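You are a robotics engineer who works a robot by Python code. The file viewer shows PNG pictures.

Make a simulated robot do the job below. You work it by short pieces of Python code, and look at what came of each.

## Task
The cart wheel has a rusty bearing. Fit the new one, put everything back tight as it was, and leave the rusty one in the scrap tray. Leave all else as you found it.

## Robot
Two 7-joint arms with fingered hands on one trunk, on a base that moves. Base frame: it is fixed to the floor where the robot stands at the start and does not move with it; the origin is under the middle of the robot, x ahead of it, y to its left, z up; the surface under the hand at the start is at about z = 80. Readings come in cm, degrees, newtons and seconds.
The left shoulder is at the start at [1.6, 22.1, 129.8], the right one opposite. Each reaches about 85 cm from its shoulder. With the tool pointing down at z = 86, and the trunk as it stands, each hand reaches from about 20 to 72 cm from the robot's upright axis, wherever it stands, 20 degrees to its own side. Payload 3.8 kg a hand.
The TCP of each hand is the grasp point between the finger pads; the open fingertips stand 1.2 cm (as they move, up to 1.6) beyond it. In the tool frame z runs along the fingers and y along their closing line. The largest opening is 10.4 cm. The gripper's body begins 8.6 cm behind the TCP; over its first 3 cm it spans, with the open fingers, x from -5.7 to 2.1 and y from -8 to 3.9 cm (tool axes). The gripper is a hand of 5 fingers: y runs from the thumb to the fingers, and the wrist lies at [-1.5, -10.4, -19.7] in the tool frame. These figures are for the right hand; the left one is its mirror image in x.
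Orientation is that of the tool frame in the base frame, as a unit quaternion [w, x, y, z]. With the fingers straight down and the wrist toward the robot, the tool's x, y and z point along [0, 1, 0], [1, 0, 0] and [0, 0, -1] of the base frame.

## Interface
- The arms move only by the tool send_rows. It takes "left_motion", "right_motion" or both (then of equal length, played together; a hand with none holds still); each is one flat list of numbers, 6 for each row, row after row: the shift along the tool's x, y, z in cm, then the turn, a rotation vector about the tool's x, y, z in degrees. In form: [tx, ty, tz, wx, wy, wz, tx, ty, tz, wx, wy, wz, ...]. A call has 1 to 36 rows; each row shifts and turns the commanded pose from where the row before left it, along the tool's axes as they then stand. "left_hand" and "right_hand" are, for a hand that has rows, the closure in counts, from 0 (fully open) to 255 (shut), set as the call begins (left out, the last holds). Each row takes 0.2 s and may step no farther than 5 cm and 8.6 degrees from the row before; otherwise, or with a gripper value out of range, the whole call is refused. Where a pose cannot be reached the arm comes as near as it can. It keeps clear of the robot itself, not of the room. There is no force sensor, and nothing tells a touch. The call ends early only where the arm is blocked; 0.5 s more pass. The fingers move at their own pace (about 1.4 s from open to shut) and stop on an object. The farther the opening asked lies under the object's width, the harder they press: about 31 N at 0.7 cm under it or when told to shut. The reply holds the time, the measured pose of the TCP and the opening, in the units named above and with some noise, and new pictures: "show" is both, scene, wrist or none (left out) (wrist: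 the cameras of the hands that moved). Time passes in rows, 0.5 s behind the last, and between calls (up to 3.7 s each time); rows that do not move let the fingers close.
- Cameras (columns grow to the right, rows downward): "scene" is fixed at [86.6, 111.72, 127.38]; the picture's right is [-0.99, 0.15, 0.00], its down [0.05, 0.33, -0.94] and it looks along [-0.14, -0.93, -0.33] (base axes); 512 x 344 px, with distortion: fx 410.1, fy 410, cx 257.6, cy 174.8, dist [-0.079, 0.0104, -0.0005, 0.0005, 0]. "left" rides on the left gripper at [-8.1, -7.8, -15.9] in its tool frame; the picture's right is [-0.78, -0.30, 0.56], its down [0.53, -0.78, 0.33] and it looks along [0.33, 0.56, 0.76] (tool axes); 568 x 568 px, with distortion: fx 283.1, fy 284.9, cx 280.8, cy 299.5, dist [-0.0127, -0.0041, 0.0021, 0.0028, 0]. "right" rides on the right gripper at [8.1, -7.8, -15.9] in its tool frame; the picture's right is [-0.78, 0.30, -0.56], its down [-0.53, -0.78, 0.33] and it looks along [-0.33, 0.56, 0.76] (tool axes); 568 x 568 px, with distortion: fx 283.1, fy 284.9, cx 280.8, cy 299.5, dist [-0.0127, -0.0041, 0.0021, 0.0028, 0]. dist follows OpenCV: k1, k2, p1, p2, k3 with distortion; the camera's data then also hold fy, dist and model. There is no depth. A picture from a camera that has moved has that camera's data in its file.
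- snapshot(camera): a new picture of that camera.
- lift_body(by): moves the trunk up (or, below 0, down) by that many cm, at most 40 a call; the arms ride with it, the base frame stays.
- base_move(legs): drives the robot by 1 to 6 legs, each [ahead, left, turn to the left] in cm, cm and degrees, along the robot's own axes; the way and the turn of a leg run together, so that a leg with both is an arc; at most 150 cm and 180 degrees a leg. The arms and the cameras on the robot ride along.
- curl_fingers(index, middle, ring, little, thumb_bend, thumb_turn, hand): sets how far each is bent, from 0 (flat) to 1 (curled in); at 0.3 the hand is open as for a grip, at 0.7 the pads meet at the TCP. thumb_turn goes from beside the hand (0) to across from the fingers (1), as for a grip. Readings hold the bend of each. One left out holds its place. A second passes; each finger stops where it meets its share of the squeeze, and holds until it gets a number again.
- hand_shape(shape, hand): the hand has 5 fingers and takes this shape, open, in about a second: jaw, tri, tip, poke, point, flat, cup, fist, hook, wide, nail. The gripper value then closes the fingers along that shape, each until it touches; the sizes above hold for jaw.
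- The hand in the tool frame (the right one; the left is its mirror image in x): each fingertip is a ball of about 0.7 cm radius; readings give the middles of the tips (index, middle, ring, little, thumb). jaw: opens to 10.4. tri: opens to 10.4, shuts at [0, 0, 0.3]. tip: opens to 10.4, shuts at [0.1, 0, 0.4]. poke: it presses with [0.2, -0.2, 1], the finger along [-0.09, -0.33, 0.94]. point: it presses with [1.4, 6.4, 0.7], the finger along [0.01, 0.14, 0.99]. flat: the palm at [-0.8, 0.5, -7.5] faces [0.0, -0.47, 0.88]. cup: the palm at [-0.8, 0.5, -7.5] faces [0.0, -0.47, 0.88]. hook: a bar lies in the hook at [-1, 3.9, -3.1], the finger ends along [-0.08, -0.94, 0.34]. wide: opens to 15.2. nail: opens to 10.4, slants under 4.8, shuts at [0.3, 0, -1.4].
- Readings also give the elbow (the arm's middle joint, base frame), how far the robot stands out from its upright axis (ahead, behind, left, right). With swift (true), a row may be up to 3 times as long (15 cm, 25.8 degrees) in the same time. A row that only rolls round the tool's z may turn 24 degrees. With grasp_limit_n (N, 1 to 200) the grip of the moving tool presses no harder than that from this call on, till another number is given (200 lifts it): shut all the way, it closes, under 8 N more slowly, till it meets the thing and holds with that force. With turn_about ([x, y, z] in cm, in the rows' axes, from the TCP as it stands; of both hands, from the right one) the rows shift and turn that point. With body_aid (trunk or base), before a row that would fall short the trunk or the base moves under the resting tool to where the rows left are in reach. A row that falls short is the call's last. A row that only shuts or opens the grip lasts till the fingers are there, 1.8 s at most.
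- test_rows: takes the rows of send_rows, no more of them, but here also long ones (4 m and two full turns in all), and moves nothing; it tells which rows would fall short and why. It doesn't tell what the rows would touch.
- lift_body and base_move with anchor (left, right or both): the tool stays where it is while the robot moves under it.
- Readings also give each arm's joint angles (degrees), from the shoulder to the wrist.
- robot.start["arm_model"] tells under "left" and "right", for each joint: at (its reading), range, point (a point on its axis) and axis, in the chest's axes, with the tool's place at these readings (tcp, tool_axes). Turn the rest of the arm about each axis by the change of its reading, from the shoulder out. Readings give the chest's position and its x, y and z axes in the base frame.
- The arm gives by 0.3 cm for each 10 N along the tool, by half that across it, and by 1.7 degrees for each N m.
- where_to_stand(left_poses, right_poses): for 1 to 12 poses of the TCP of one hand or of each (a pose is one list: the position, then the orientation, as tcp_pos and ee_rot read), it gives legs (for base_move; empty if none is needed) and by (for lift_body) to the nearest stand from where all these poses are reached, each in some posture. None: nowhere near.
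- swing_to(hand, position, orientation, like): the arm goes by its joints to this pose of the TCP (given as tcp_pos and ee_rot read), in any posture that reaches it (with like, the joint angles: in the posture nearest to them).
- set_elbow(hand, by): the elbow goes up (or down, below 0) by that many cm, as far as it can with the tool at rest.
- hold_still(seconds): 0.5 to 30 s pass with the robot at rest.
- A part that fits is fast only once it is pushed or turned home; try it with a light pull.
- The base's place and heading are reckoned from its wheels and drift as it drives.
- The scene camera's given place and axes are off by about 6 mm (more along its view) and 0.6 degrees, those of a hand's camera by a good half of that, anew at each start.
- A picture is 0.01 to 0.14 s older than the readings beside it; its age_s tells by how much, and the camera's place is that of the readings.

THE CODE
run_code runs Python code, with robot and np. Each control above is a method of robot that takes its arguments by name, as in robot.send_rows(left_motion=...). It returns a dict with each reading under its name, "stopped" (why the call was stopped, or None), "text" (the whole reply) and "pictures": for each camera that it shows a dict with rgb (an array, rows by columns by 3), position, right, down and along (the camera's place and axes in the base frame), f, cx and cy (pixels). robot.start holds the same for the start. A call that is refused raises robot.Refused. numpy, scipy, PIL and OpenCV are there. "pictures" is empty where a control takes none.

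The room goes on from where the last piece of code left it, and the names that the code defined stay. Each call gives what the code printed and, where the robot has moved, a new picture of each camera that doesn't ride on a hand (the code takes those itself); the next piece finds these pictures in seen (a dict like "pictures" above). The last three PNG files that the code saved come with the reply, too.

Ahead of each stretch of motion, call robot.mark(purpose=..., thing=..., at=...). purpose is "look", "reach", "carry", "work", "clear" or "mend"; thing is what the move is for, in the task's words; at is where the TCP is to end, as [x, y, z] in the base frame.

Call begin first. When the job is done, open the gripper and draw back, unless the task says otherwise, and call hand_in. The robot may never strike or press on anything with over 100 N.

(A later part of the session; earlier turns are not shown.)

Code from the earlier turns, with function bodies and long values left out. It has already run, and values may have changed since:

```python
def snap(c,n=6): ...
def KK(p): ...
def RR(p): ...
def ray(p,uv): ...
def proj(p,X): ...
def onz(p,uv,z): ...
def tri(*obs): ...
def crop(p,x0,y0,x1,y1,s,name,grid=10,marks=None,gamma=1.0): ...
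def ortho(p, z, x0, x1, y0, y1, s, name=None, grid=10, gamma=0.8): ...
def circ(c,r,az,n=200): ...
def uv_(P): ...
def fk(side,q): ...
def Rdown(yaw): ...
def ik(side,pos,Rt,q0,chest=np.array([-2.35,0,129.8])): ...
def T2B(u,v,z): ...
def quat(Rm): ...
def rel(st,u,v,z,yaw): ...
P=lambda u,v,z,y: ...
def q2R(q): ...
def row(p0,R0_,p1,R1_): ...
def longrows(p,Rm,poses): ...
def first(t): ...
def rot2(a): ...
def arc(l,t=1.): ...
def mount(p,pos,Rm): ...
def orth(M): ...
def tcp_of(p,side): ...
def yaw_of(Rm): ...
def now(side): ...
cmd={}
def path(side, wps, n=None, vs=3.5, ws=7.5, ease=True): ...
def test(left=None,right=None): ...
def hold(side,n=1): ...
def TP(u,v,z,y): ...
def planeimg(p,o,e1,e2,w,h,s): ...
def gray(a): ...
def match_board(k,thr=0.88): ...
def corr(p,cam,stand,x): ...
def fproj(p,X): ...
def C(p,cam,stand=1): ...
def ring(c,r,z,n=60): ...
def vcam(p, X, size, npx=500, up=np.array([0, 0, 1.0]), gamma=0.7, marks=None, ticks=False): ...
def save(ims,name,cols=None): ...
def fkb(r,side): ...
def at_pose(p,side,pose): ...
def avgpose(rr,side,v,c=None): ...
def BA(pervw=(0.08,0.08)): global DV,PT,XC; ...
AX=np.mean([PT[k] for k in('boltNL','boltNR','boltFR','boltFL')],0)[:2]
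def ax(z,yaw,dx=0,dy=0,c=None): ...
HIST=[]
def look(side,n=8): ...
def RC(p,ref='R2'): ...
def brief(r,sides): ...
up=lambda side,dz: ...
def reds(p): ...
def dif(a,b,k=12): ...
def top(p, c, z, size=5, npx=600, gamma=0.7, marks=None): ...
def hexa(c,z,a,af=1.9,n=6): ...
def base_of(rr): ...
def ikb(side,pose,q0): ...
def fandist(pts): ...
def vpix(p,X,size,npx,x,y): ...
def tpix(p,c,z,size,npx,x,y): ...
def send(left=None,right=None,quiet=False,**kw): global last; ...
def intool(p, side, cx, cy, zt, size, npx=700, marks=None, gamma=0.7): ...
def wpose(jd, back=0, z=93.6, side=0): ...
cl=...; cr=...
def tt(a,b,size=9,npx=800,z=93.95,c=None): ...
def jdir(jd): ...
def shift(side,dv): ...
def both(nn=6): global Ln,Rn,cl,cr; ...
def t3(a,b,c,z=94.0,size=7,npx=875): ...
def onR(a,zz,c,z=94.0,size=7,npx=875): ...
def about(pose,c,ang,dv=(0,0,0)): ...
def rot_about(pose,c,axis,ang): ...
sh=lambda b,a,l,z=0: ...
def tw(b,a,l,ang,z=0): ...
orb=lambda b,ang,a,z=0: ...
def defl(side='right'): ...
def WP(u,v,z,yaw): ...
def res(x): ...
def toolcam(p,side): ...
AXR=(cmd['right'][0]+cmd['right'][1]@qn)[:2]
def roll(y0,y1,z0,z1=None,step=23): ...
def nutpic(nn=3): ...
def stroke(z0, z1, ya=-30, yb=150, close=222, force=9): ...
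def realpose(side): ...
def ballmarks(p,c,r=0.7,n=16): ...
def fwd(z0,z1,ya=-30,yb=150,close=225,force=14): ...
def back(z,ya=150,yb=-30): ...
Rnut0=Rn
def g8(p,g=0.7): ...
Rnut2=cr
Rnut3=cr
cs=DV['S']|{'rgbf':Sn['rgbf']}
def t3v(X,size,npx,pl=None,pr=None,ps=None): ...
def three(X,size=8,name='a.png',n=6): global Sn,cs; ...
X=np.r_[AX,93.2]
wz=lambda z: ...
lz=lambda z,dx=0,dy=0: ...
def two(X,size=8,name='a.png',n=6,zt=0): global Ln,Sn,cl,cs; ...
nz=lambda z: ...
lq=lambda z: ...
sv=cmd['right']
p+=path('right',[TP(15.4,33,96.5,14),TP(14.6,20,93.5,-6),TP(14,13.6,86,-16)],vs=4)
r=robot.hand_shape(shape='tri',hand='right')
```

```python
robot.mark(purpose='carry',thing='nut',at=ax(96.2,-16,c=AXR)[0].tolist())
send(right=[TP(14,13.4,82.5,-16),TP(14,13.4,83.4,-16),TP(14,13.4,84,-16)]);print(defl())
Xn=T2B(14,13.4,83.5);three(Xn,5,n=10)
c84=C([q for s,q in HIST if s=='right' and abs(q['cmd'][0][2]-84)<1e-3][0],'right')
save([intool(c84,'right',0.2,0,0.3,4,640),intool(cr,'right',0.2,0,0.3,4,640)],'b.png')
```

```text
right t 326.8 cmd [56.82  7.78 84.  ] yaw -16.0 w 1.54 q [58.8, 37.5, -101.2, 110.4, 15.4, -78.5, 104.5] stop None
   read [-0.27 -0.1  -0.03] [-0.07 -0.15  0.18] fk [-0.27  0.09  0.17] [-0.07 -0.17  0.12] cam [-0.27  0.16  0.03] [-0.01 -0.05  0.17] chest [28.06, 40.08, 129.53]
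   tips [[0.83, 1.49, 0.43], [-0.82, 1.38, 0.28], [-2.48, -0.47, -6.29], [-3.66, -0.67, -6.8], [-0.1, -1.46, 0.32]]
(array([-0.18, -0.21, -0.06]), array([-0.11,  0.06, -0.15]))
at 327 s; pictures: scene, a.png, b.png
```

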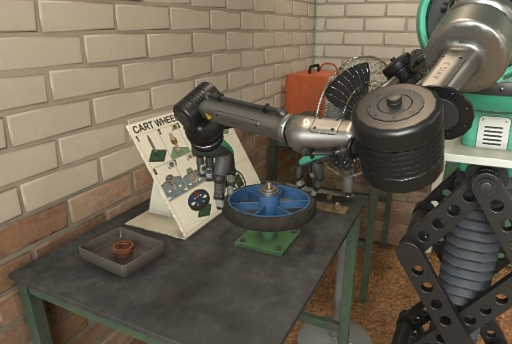

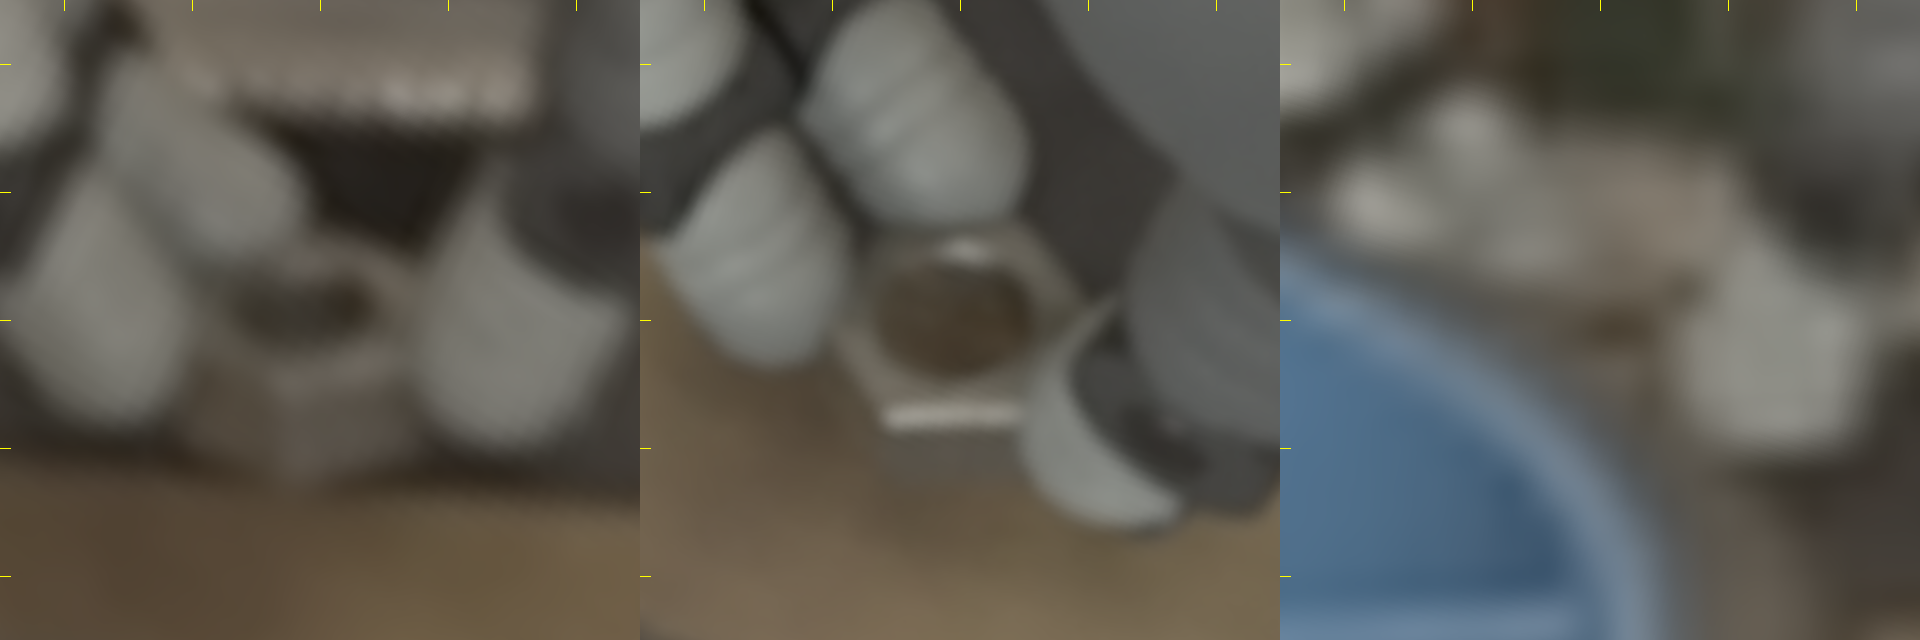

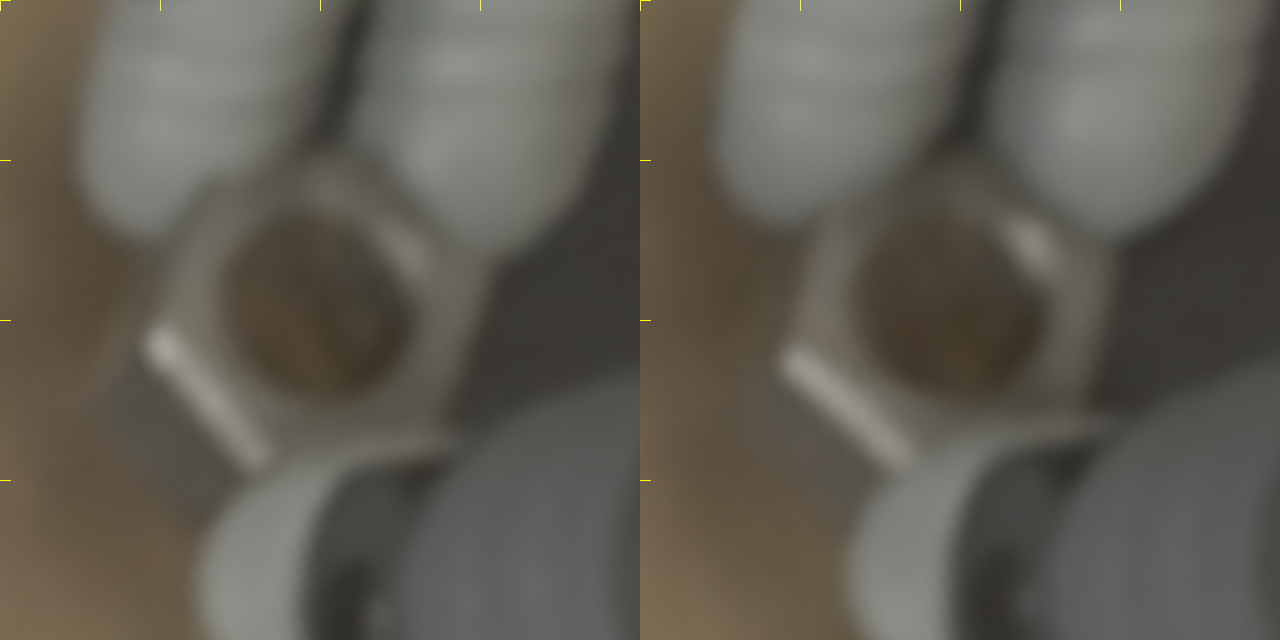

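```python
p=path('right',[TP(14.3,17,92,-16),TP(15.2,29,97.3,-16),ax(97.2,-16,dx=0.8,c=AXR),ax(96.3,-16,c=AXR)],vs=3.2)
print(len(p),test(right=p));send(right=p);print(defl())
Xn=np.r_[AX,94.6];three(Xn,5,n=10)
save([vcam(C([q for s,q in HIST if s=='right' and abs(q['cmd'][0][2]-96.4)<1e-3][-1],'right'),Xn,5,640,ticks=True),intool(cr,'right',0.2,0,0.3,4,640)],'b.png')
```

```text
12 every row is in reach
right t 329.7 cmd [71.64 26.67 96.3 ] yaw -16.0 w 1.39 q [67.1, -5.6, -90.9, 85.9, 29.7, -98.6, 101.9] stop None
   read [-0.22  0.15  0.18] [-0.11 -0.04  0.18] fk [-0.29  0.25  0.27] [-0.05 -0.05  0.24] cam [-0.33  0.07  0.04] [-0.06  0.06  0.29] chest [28.07, 40.07, 129.52]
   tips [[0.93, 1.42, 0.37], [-0.86, 1.21, 0.31], [-2.48, -0.6, -6.21], [-3.76, -0.65, -6.68], [-0.01, -1.31, 0.29]]
(array([-0.12, -0.3 , -0.16]), array([-0.06, -0.04, -0.24]))
at 330 s; pictures: scene, a.png, b.png
```

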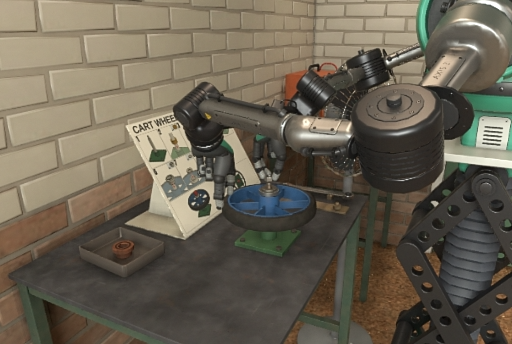

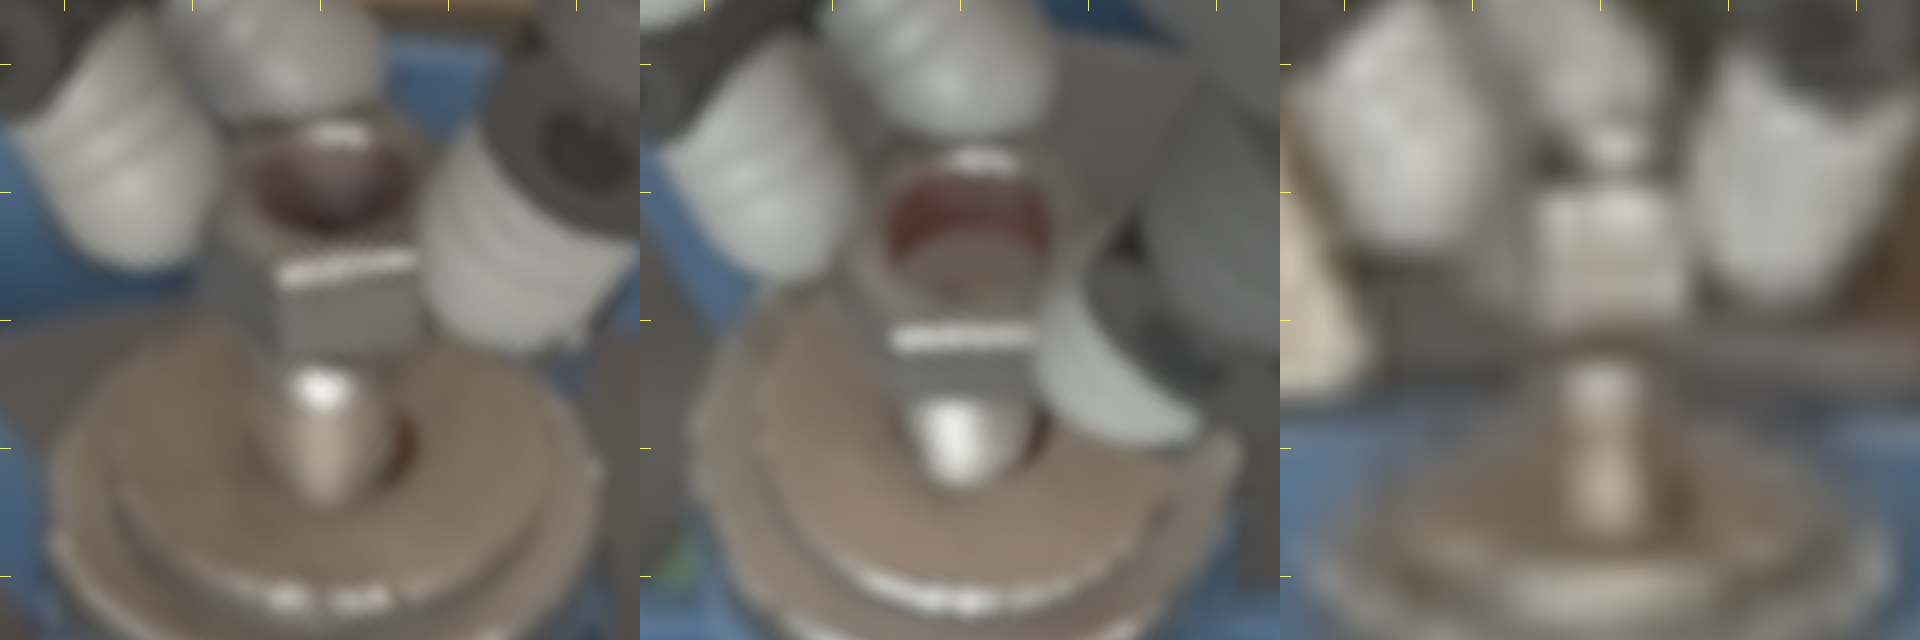

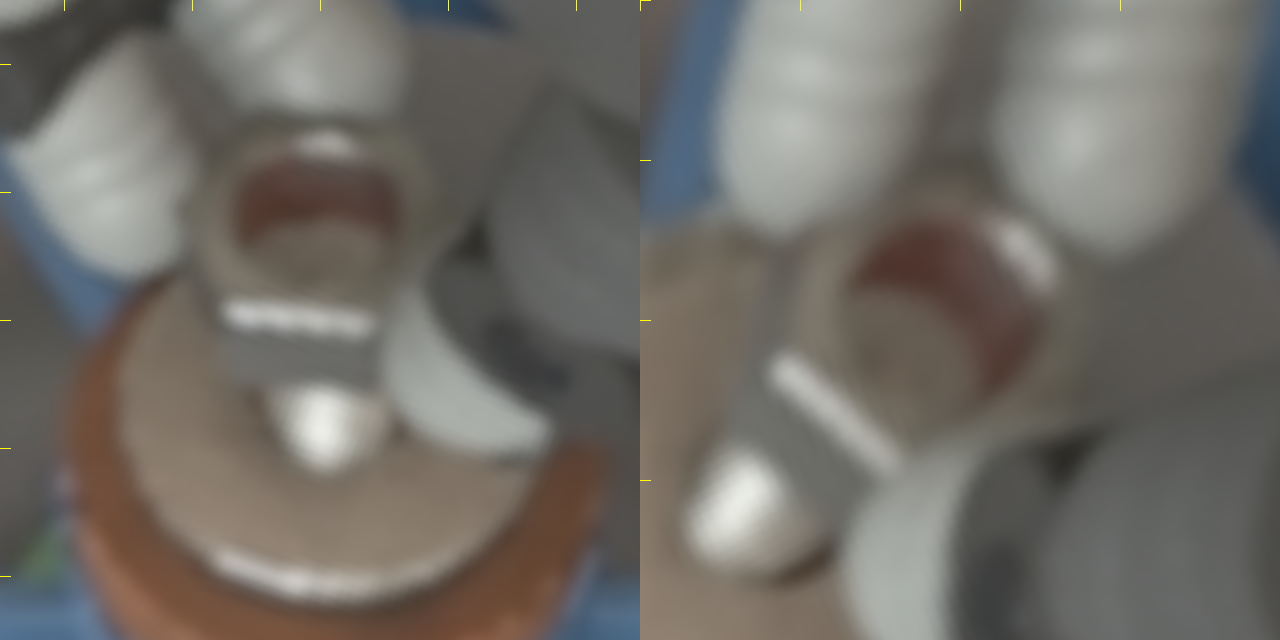

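```python
N_=t3v(Xn,5,640,(331,190),(330,237),(326,165));print('nut top',N_)
print('LR',t3v(Xn,5,640,(331,190),(330,237)))
# flange rings as the axle's reference
```

```text
nut top (array([71.69, 26.86, 95.94]), [array([0.2, 0.4]), array([ 0.2, -0.3]), array([ 0.1, -0.1])])
LR (array([71.69, 26.95, 96.05]), [array([ 0.2, -0.1]), array([ 0. , -0.2])])
at 330 s; pictures: none, as the robot has not moved
```

```python
def circ(c,z,r,n=48):
    t=np.linspace(0,2*np.pi,n,endpoint=False);return np.c_[c[0]+r*np.cos(t),c[1]+r*np.sin(t),np.full(n,z)]
c0_=np.array([71.69,26.66])
Xm=np.r_[AX,94.0]
def ov(cN,zN,aN,cF=c0_,zF=92.7):
    m=np.vstack([circ(cF,zF,2.27),hexa(cN,zN,aN),hexa(cN,zN-1.0,aN),circ(cN,zN,0.62,20)])
    return [vcam(c,Xm,6,640,marks=m,ticks=True) for c in(cl,cr,cs)]
save(ov(c0_,95.9,-24+0),'a.png')
```

```text
at 330 s; pictures: a.png
```

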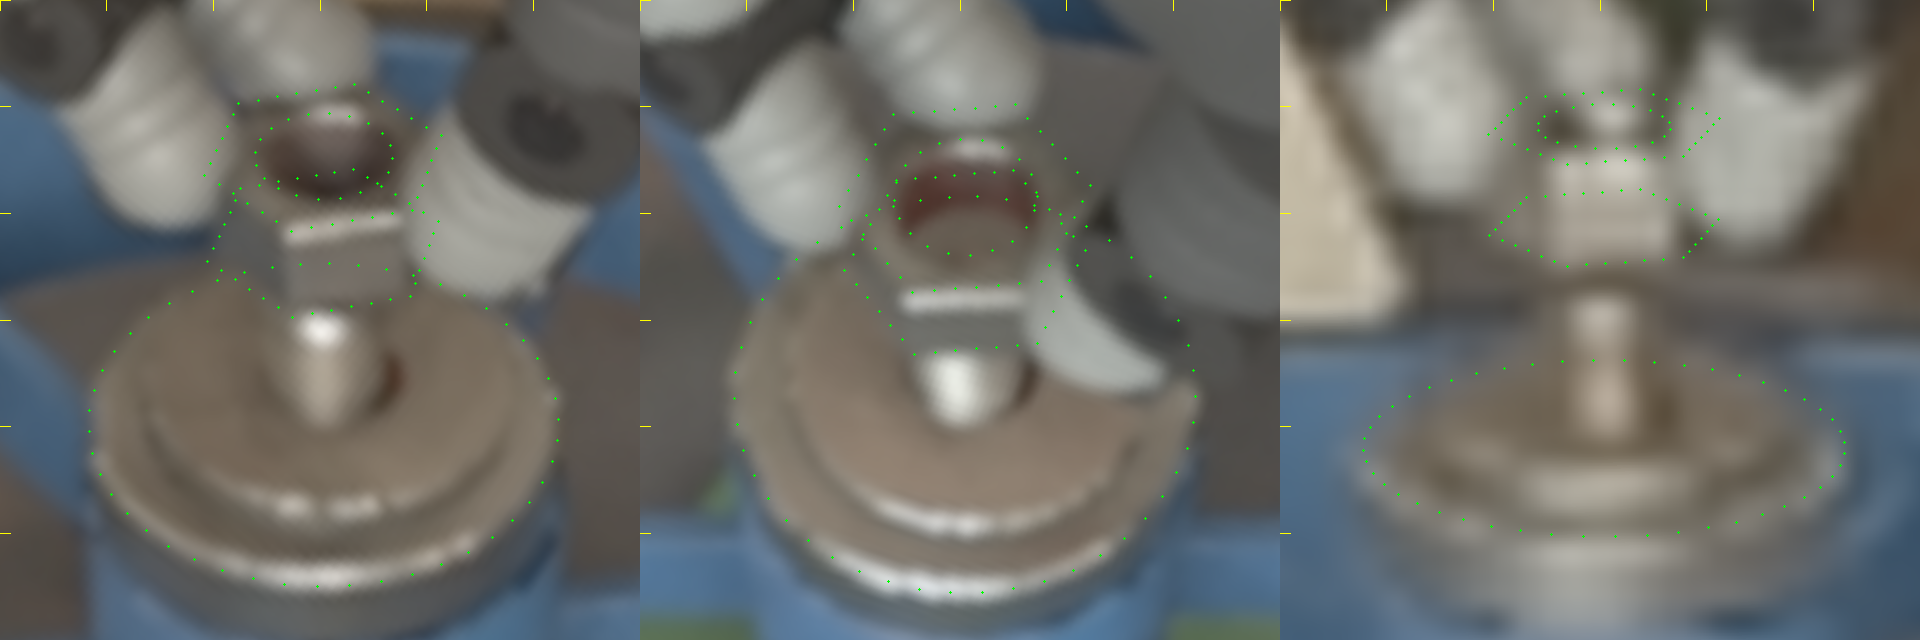

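```python
AXN=AXR+[0.02,-0.18]
nq=lambda z,y=-16:ax(z,y,c=AXN)
send(right=[nq(96.0),nq(95.7)]);print(defl())
three(Xn,5,'b.png',n=10)
save(ov(c0_,95.4,-24),'a.png')
```

```text
right t 330.7 cmd [71.66 26.49 95.7 ] yaw -16.0 w 1.29 q [66.5, -5.3, -91.3, 85.4, 29.1, -97.8, 101.9] stop None
   read [-0.11  0.06  0.17] [-0.07 -0.15  0.18] fk [-0.28  0.05  0.1 ] [-0.1  -0.04  0.16] cam [-0.14  0.01 -0.04] [-0.12 -0.09  0.24] chest [28.06, 39.99, 129.47]
   tips [[0.93, 1.42, 0.37], [-0.86, 1.21, 0.31], [-2.48, -0.6, -6.21], [-3.6, -0.71, -6.71], [0.05, -1.44, 0.35]]
(array([-0.11, -0.14, -0.08]), array([-0.13,  0.01, -0.19]))
at 331 s; pictures: scene, b.png, a.png
```

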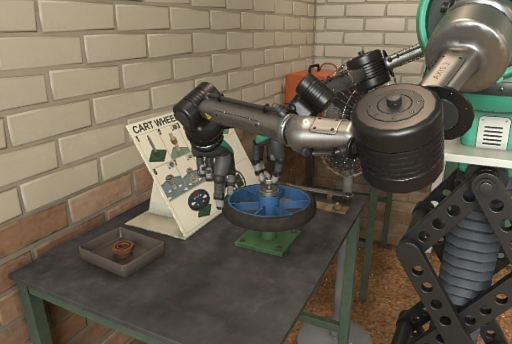

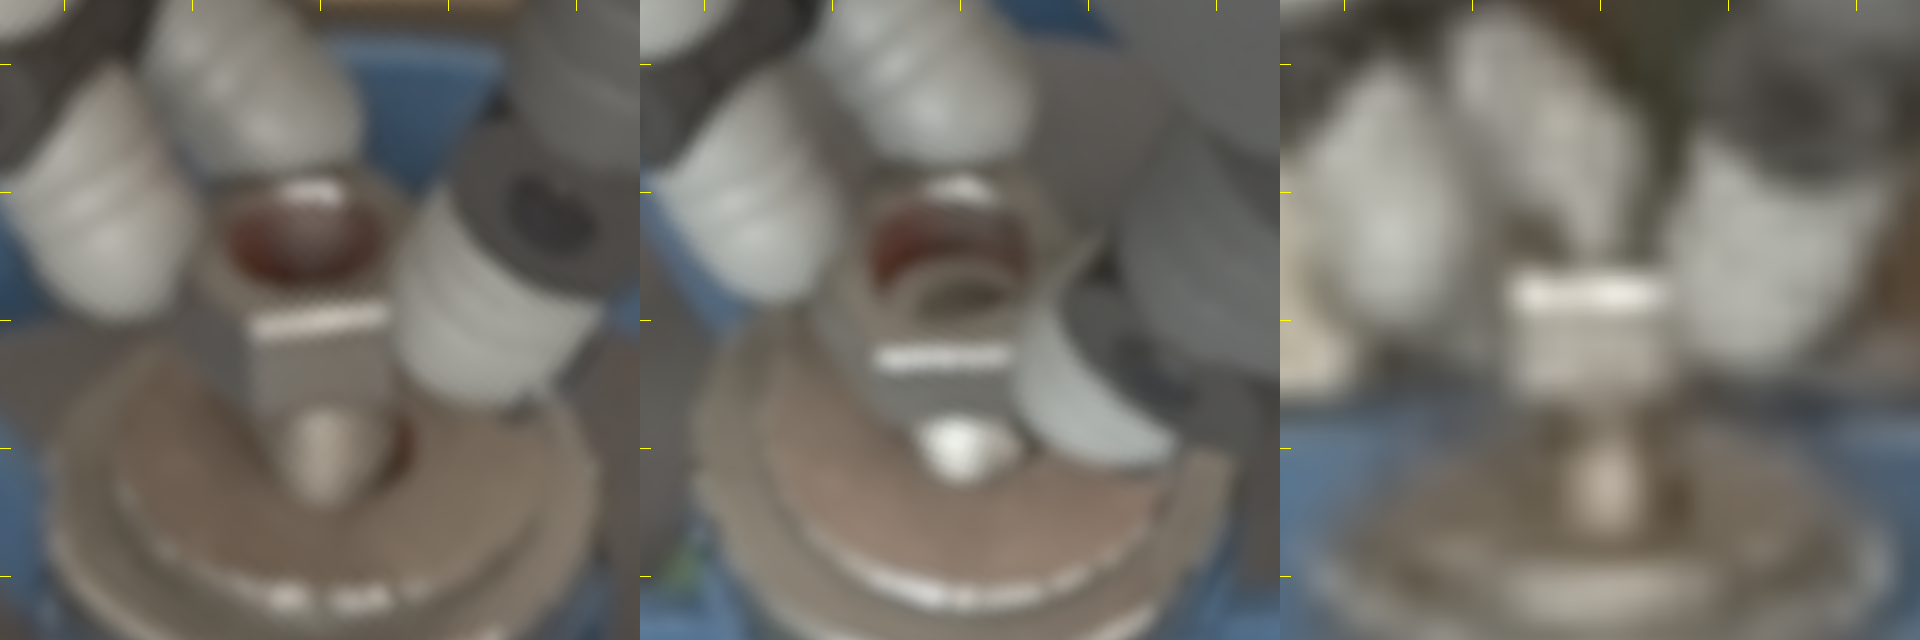

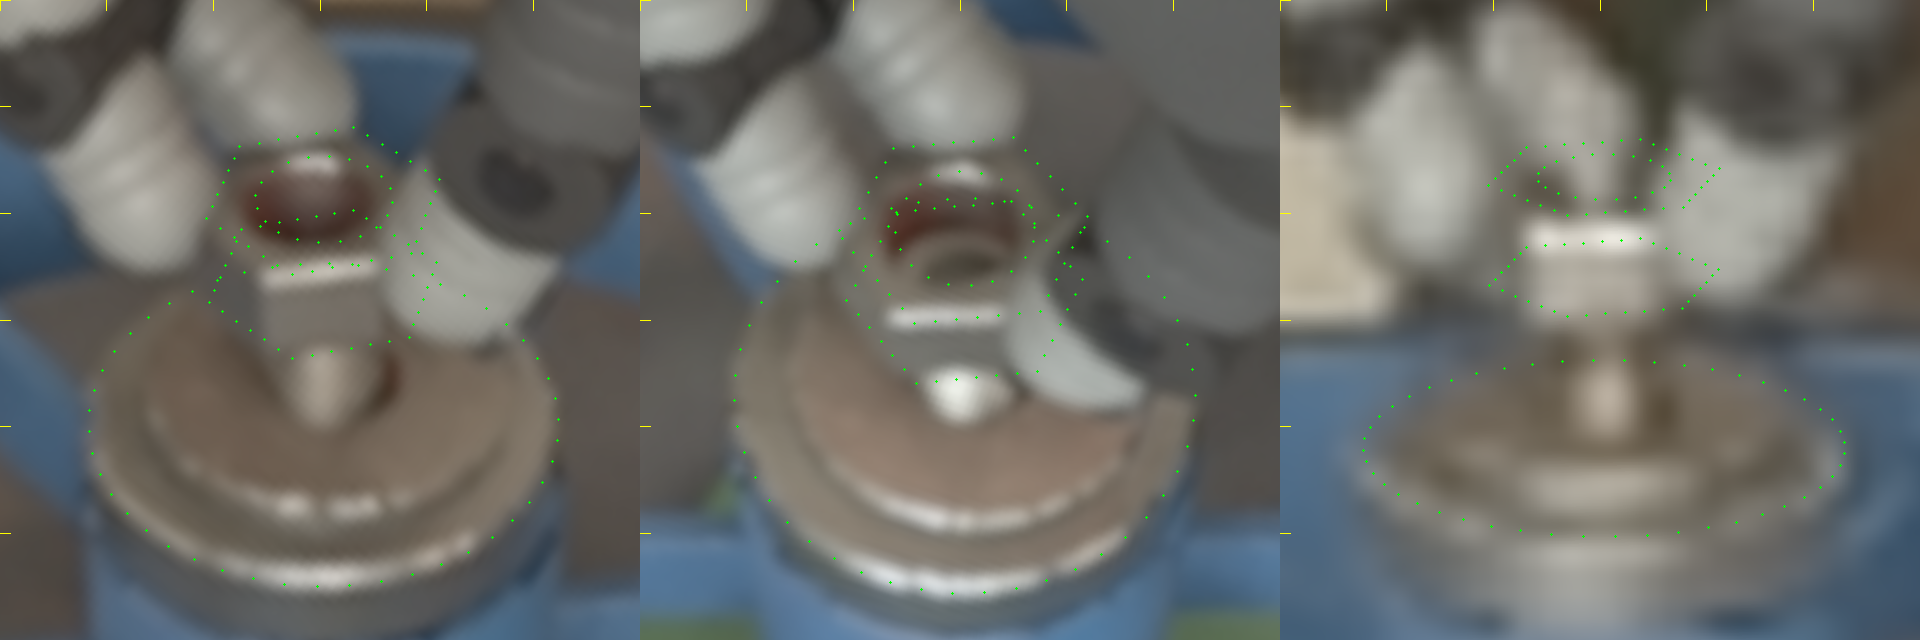

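```python
AXN=AXN+[-0.12,0.02]
send(right=[nq(95.68),nq(95.45),nq(95.2)]);print(defl())
three(Xn,5,'b.png',n=10)
save(ov(c0_,94.9,-24),'a.png')
```

```text
right t 331.8 cmd [71.54 26.51 95.2 ] yaw -16.0 w 1.35 q [66.1, -5.2, -91.6, 85.6, 28.7, -97.6, 102.2] stop None
   read [-0.26  0.14  0.25] [-0.07 -0.15  0.18] fk [-0.31  0.15  0.26] [-0.04 -0.16  0.26] cam [-0.37  0.05  0.28] [-0.11  0.02  0.16] chest [28.06, 39.98, 129.47]
   tips [[0.85, 1.54, 0.42], [-0.86, 1.21, 0.31], [-2.49, -0.63, -5.94], [-3.55, -0.78, -6.63], [0.02, -1.37, 0.24]]
(array([-0.17, -0.29, -0.27]), array([-0.12,  0.03, -0.2 ]))
at 332 s; pictures: scene, b.png, a.png
```

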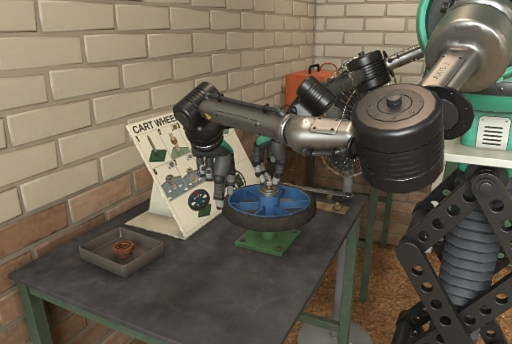

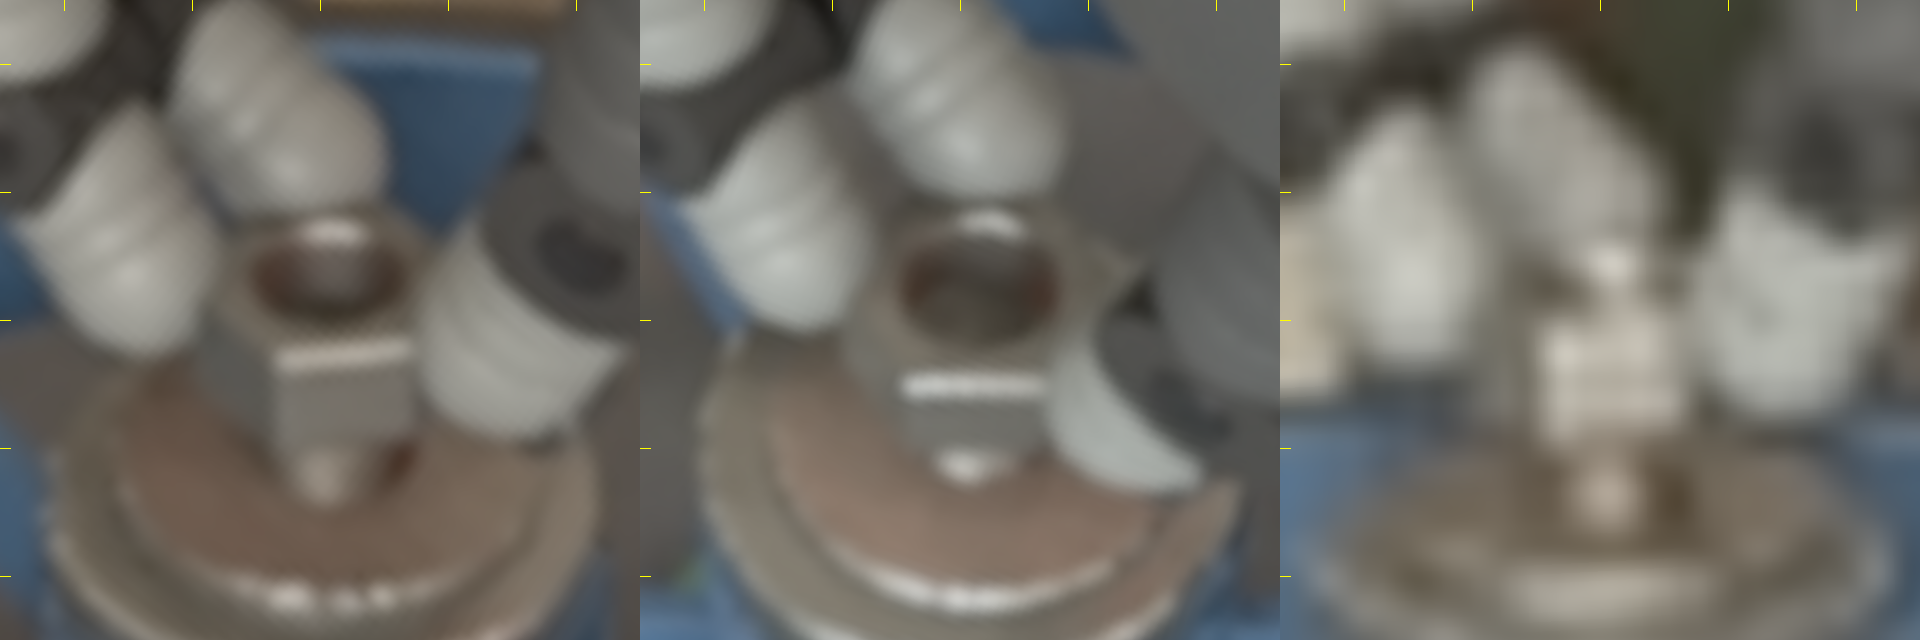

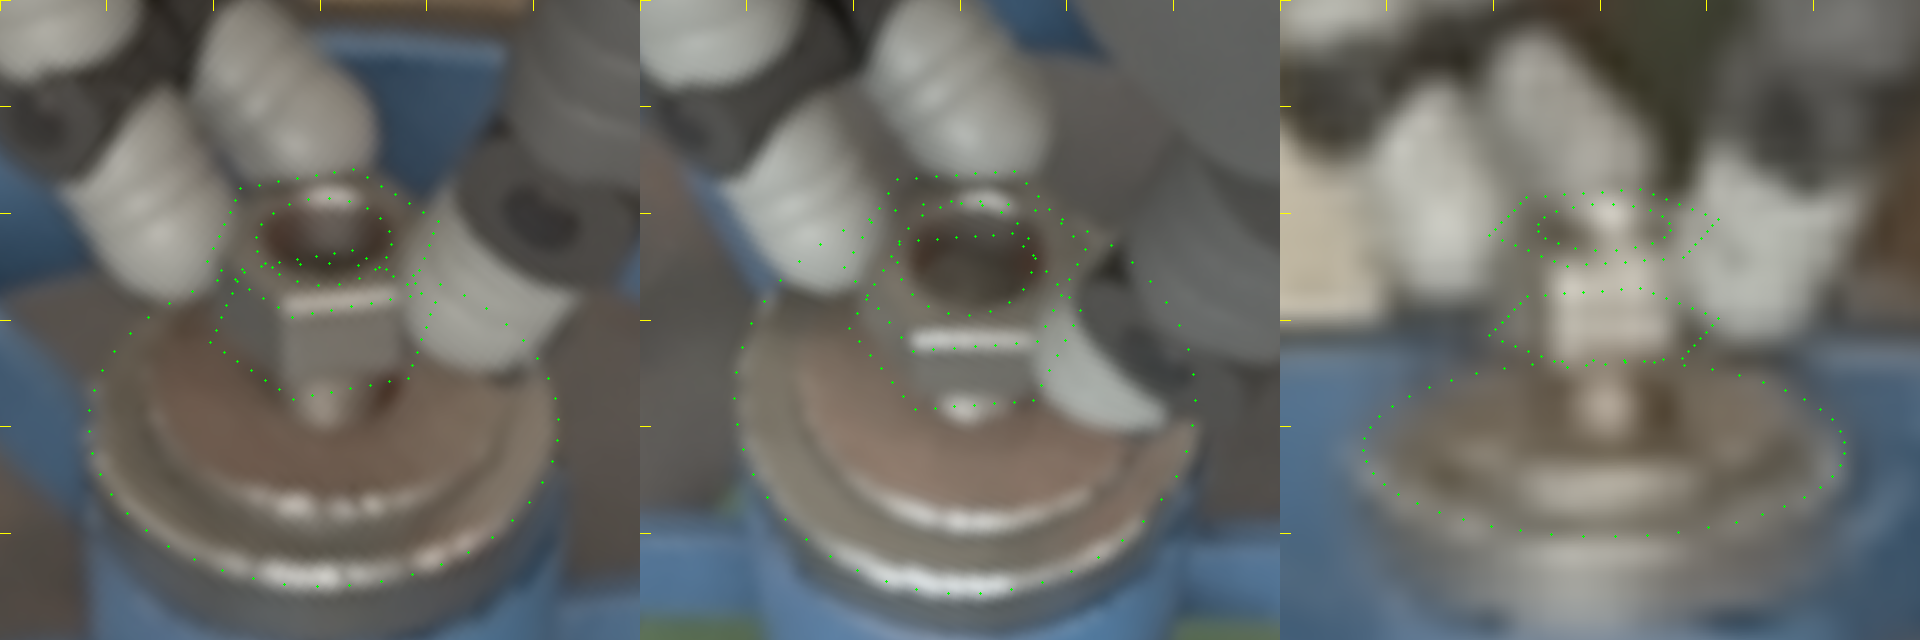

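```python
AXN=AXN+[0.03,0.0]
send(right=[nq(95.0),nq(94.85)]);print(defl())
three(Xn,5,'b.png',n=10)
save(ov(c0_,94.7,-24),'a.png')
```

```text
right t 332.8 cmd [71.57 26.51 94.85] yaw -16.0 w 1.55 q [66.6, -5.2, -92.8, 84.9, 29.4, -96.6, 102.9] stop None
   read [-0.31  0.05  0.12] [-0.07 -0.15  0.18] fk [-0.32  0.05  0.2 ] [-0.19 -0.08  0.14] cam [-0.24 -0.    0.03] [-0.03 -0.08  0.27] chest [28.01, 40.12, 129.62]
   tips [[0.91, 1.36, 0.47], [-0.89, 1.31, 0.41], [-2.49, -0.63, -5.94], [-3.77, -0.77, -6.53], [-0.03, -1.68, 0.26]]
(array([-0.2 , -0.21, -0.12]), array([-0.14,  0.02, -0.2 ]))
at 333 s; pictures: scene, b.png, a.png
```

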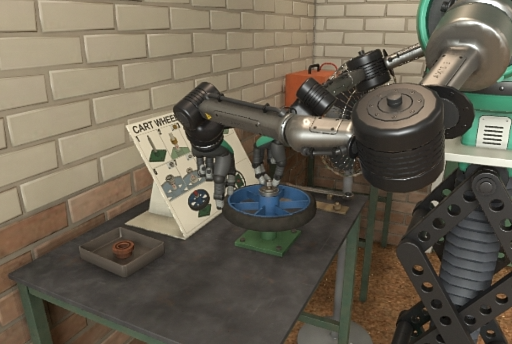

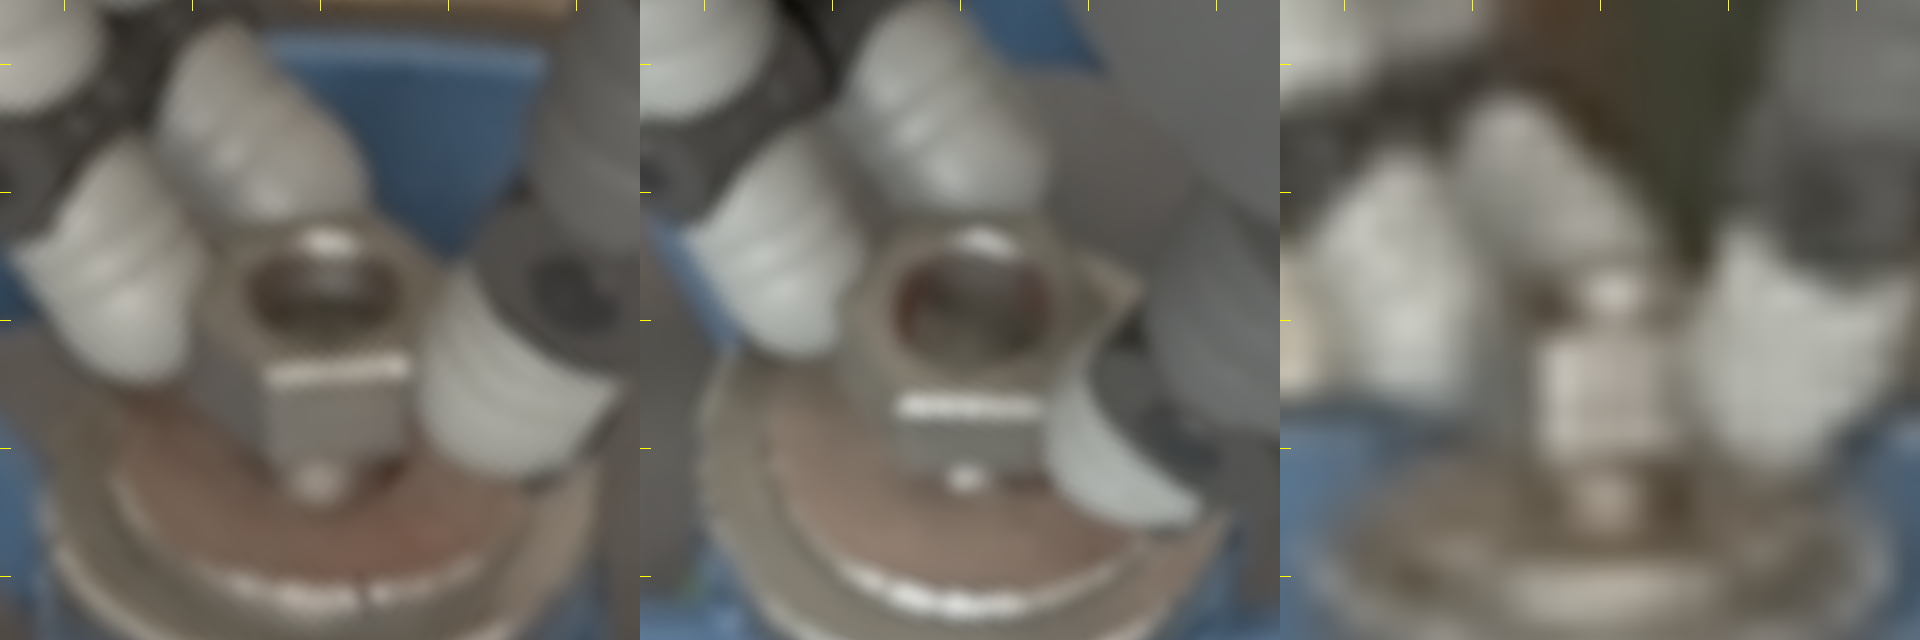

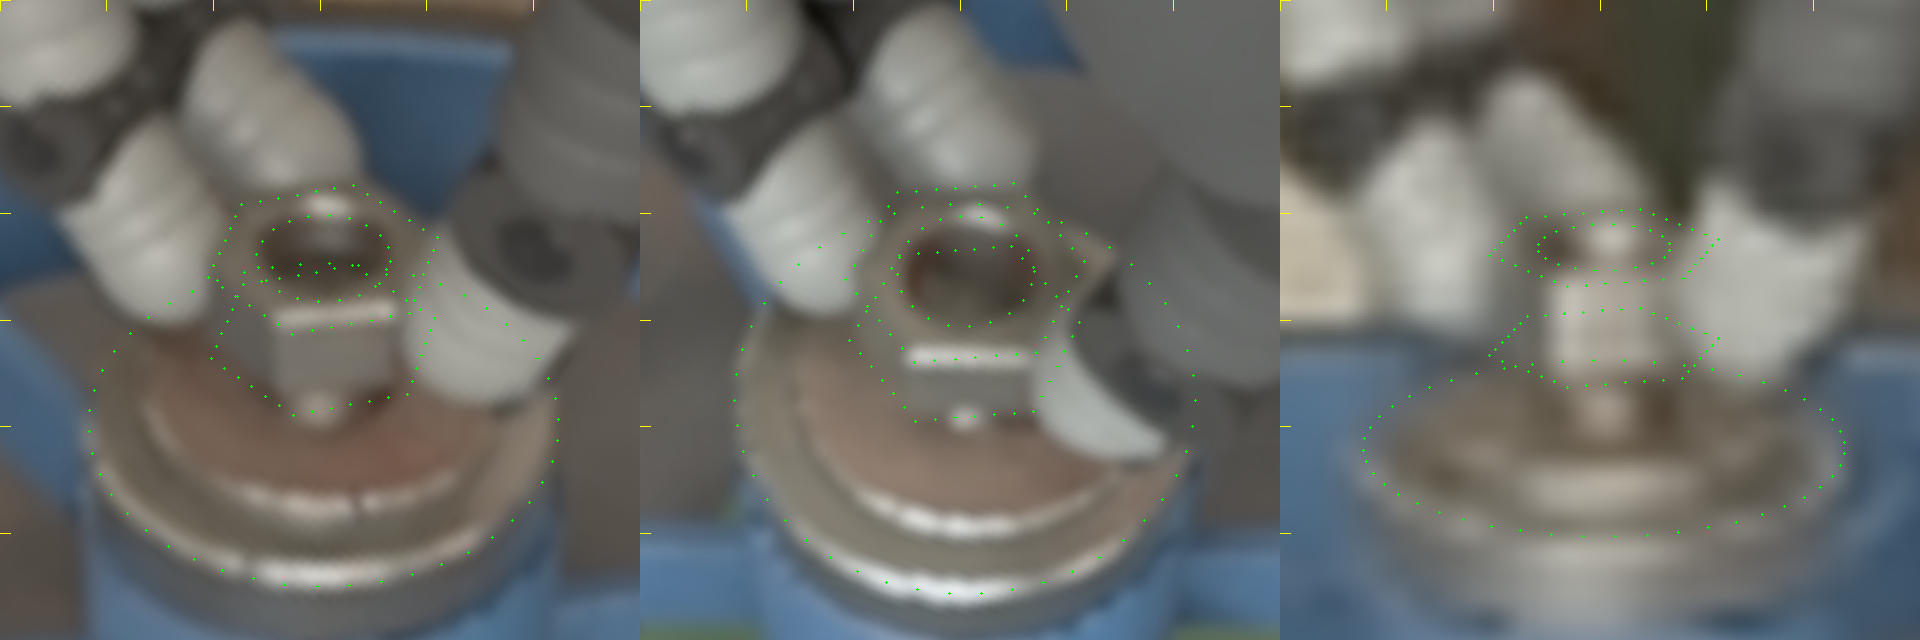

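```python
robot.mark(purpose='work',thing='nut',at=ax(94.8,-30,c=AXR)[0].tolist())
def npic(z=None,a=None):
    c=nutpic(4);return vcam(c,np.r_[AX,94.0],5,480,ticks=True)
ims=[npic()]
back(95.0,-16,150);ims.append(npic())
fwd(95.0,94.75,150,-30);ims.append(npic())
back(94.95,-30,150);ims.append(npic())
save(ims,'a.png')
```

```text
t 340.6 w 1.81 1.52 (array([ 0.02, -0.15, -0.32]), array([-0.48,  0.29,  0.  ])) [1.04, 1.28, -1.43]
at 345 s; pictures: scene, a.png
```

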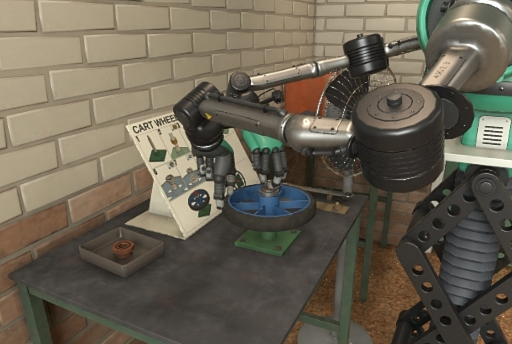

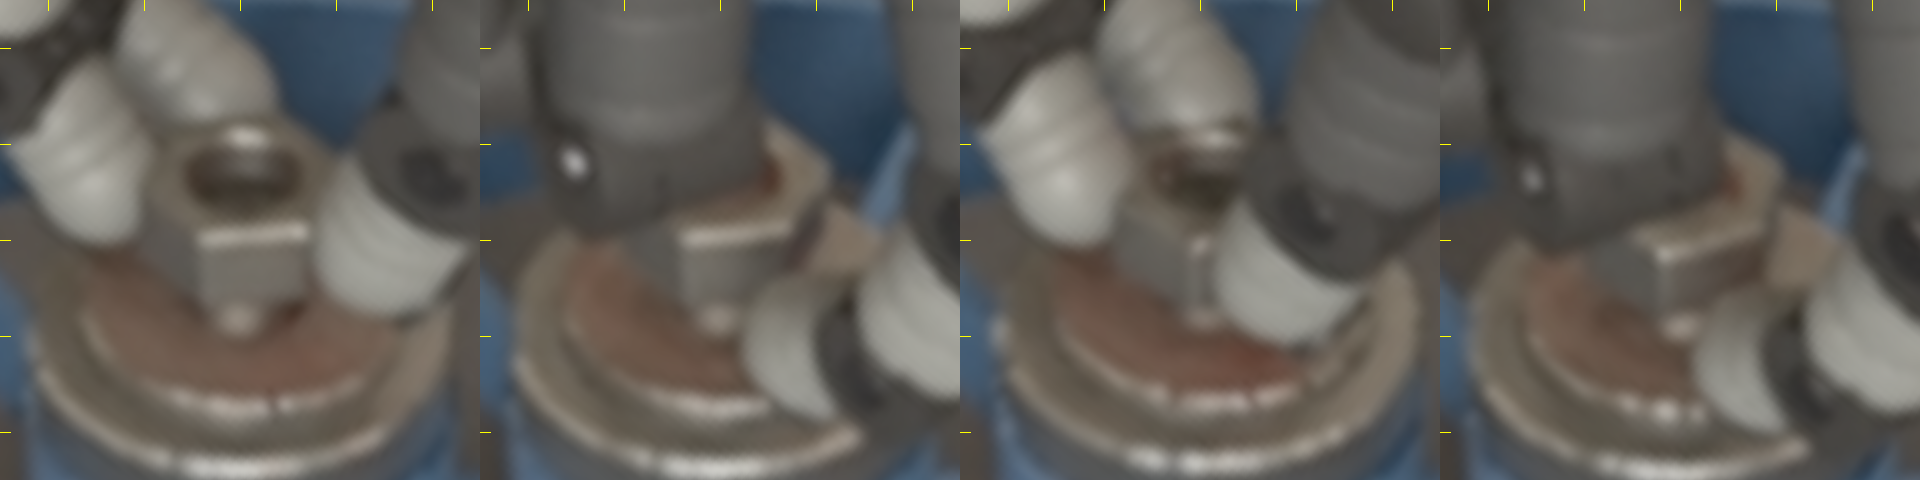

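```python
def nov(z,a=None):
    c=nutpic(4);m=np.vstack([circ(c0_,92.7,2.27),circ(c0_,z,0.62,16)])
    return vcam(c,np.r_[AX,94.0],5,480,ticks=True,marks=m)
ims=[]
fwd(94.9,94.7,150,-30);ims.append(nov(94.7))
back(94.85,-30,150)
fwd(94.85,94.68,150,-30);ims.append(nov(94.7))
back(94.8,-30,150)
fwd(94.8,94.65,150,-30);ims.append(nov(94.7))
three(Xn,5,'b.png')
save(ims,'a.png')
```

```text
t 348.9 w 1.5 1.42 (array([-0.02, -0.27, -0.33]), array([ 0.11,  0.39, -0.16])) [1.37, 1.44, -1.28]
t 357.0 w 1.59 1.37 (array([-0.02, -0.22, -0.27]), array([-0.08,  0.33, -0.22])) [1.22, 1.39, -1.35]
t 365.3 w 1.67 1.6 (array([ 0.01, -0.3 , -0.32]), array([0.03, 0.14, 0.16])) [1.22, 1.36, -1.29]
at 365 s; pictures: scene, b.png, a.png
```

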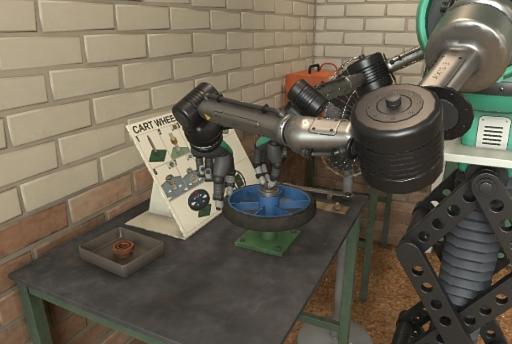

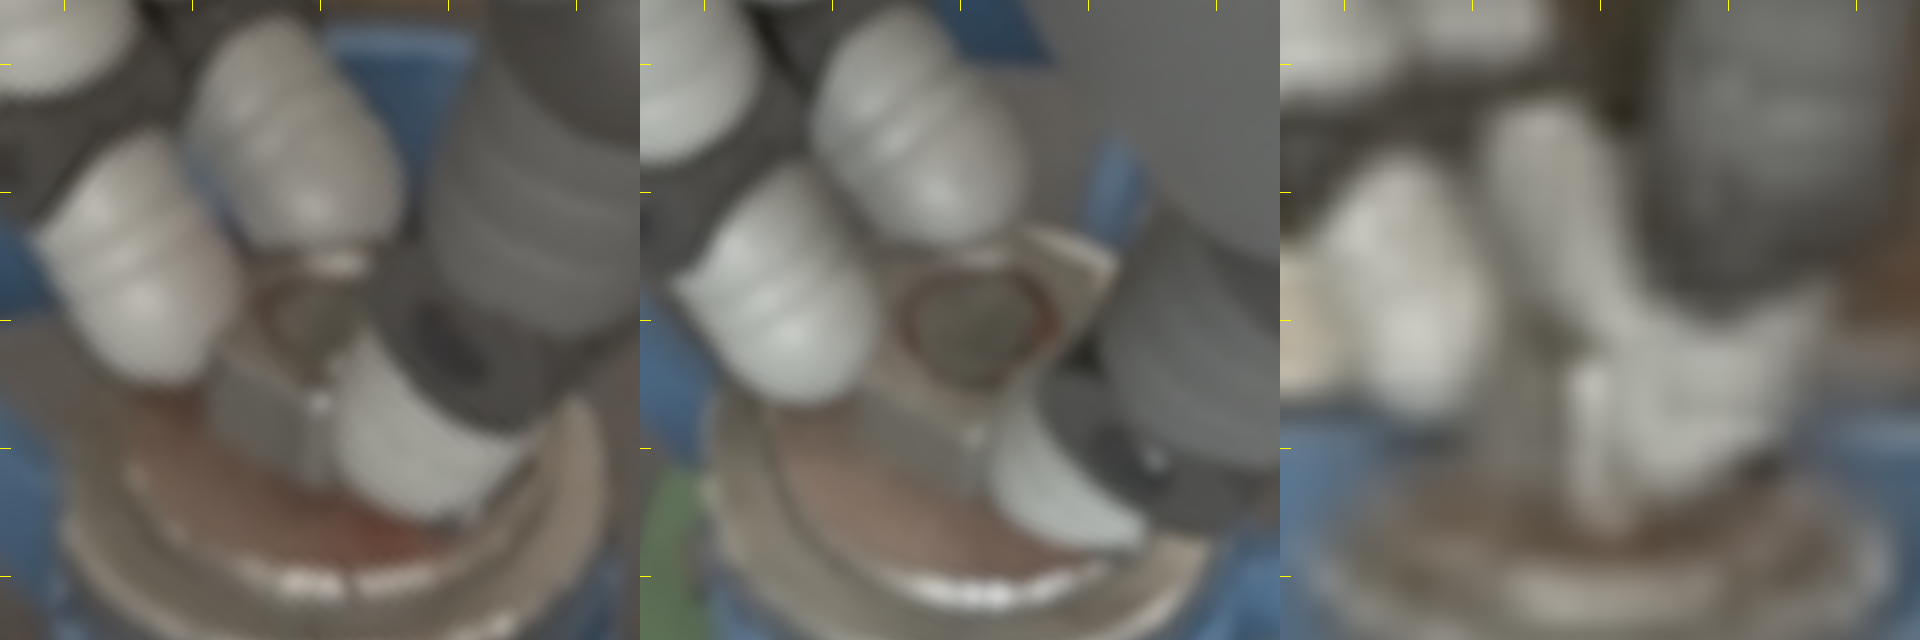

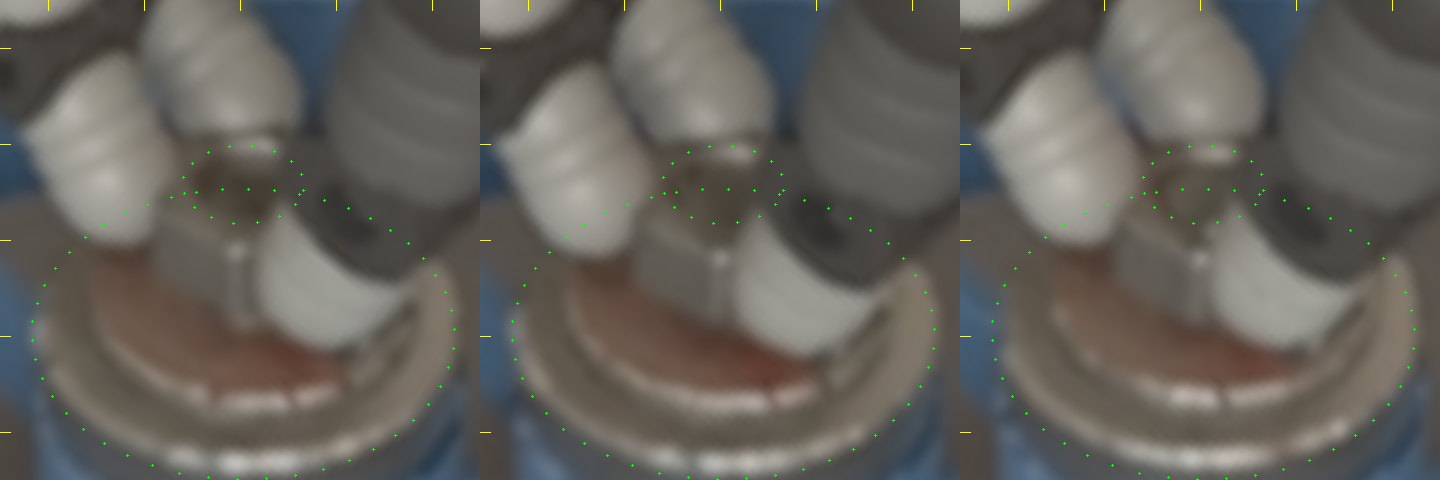

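```python
ims=[]
back(94.7,-30,150)
fwd(94.7,94.6,150,-30);ims.append(nov(94.1))
back(94.65,-30,150)
fwd(94.65,94.55,150,-30);ims.append(nov(94.1))
three(Xn,5,'b.png')
save(ims,'a.png')
```

```text
t 373.2 w 1.81 1.39 (array([-0.07, -0.16, -0.31]), array([-0.35,  0.42, -0.3 ])) [1.15, 1.3, -1.56]
t 381.2 w 1.45 1.27 (array([-0.01, -0.14, -0.45]), array([-0.31,  0.76, -0.52])) [1.08, 1.27, -1.4]
at 381 s; pictures: scene, b.png, a.png
```

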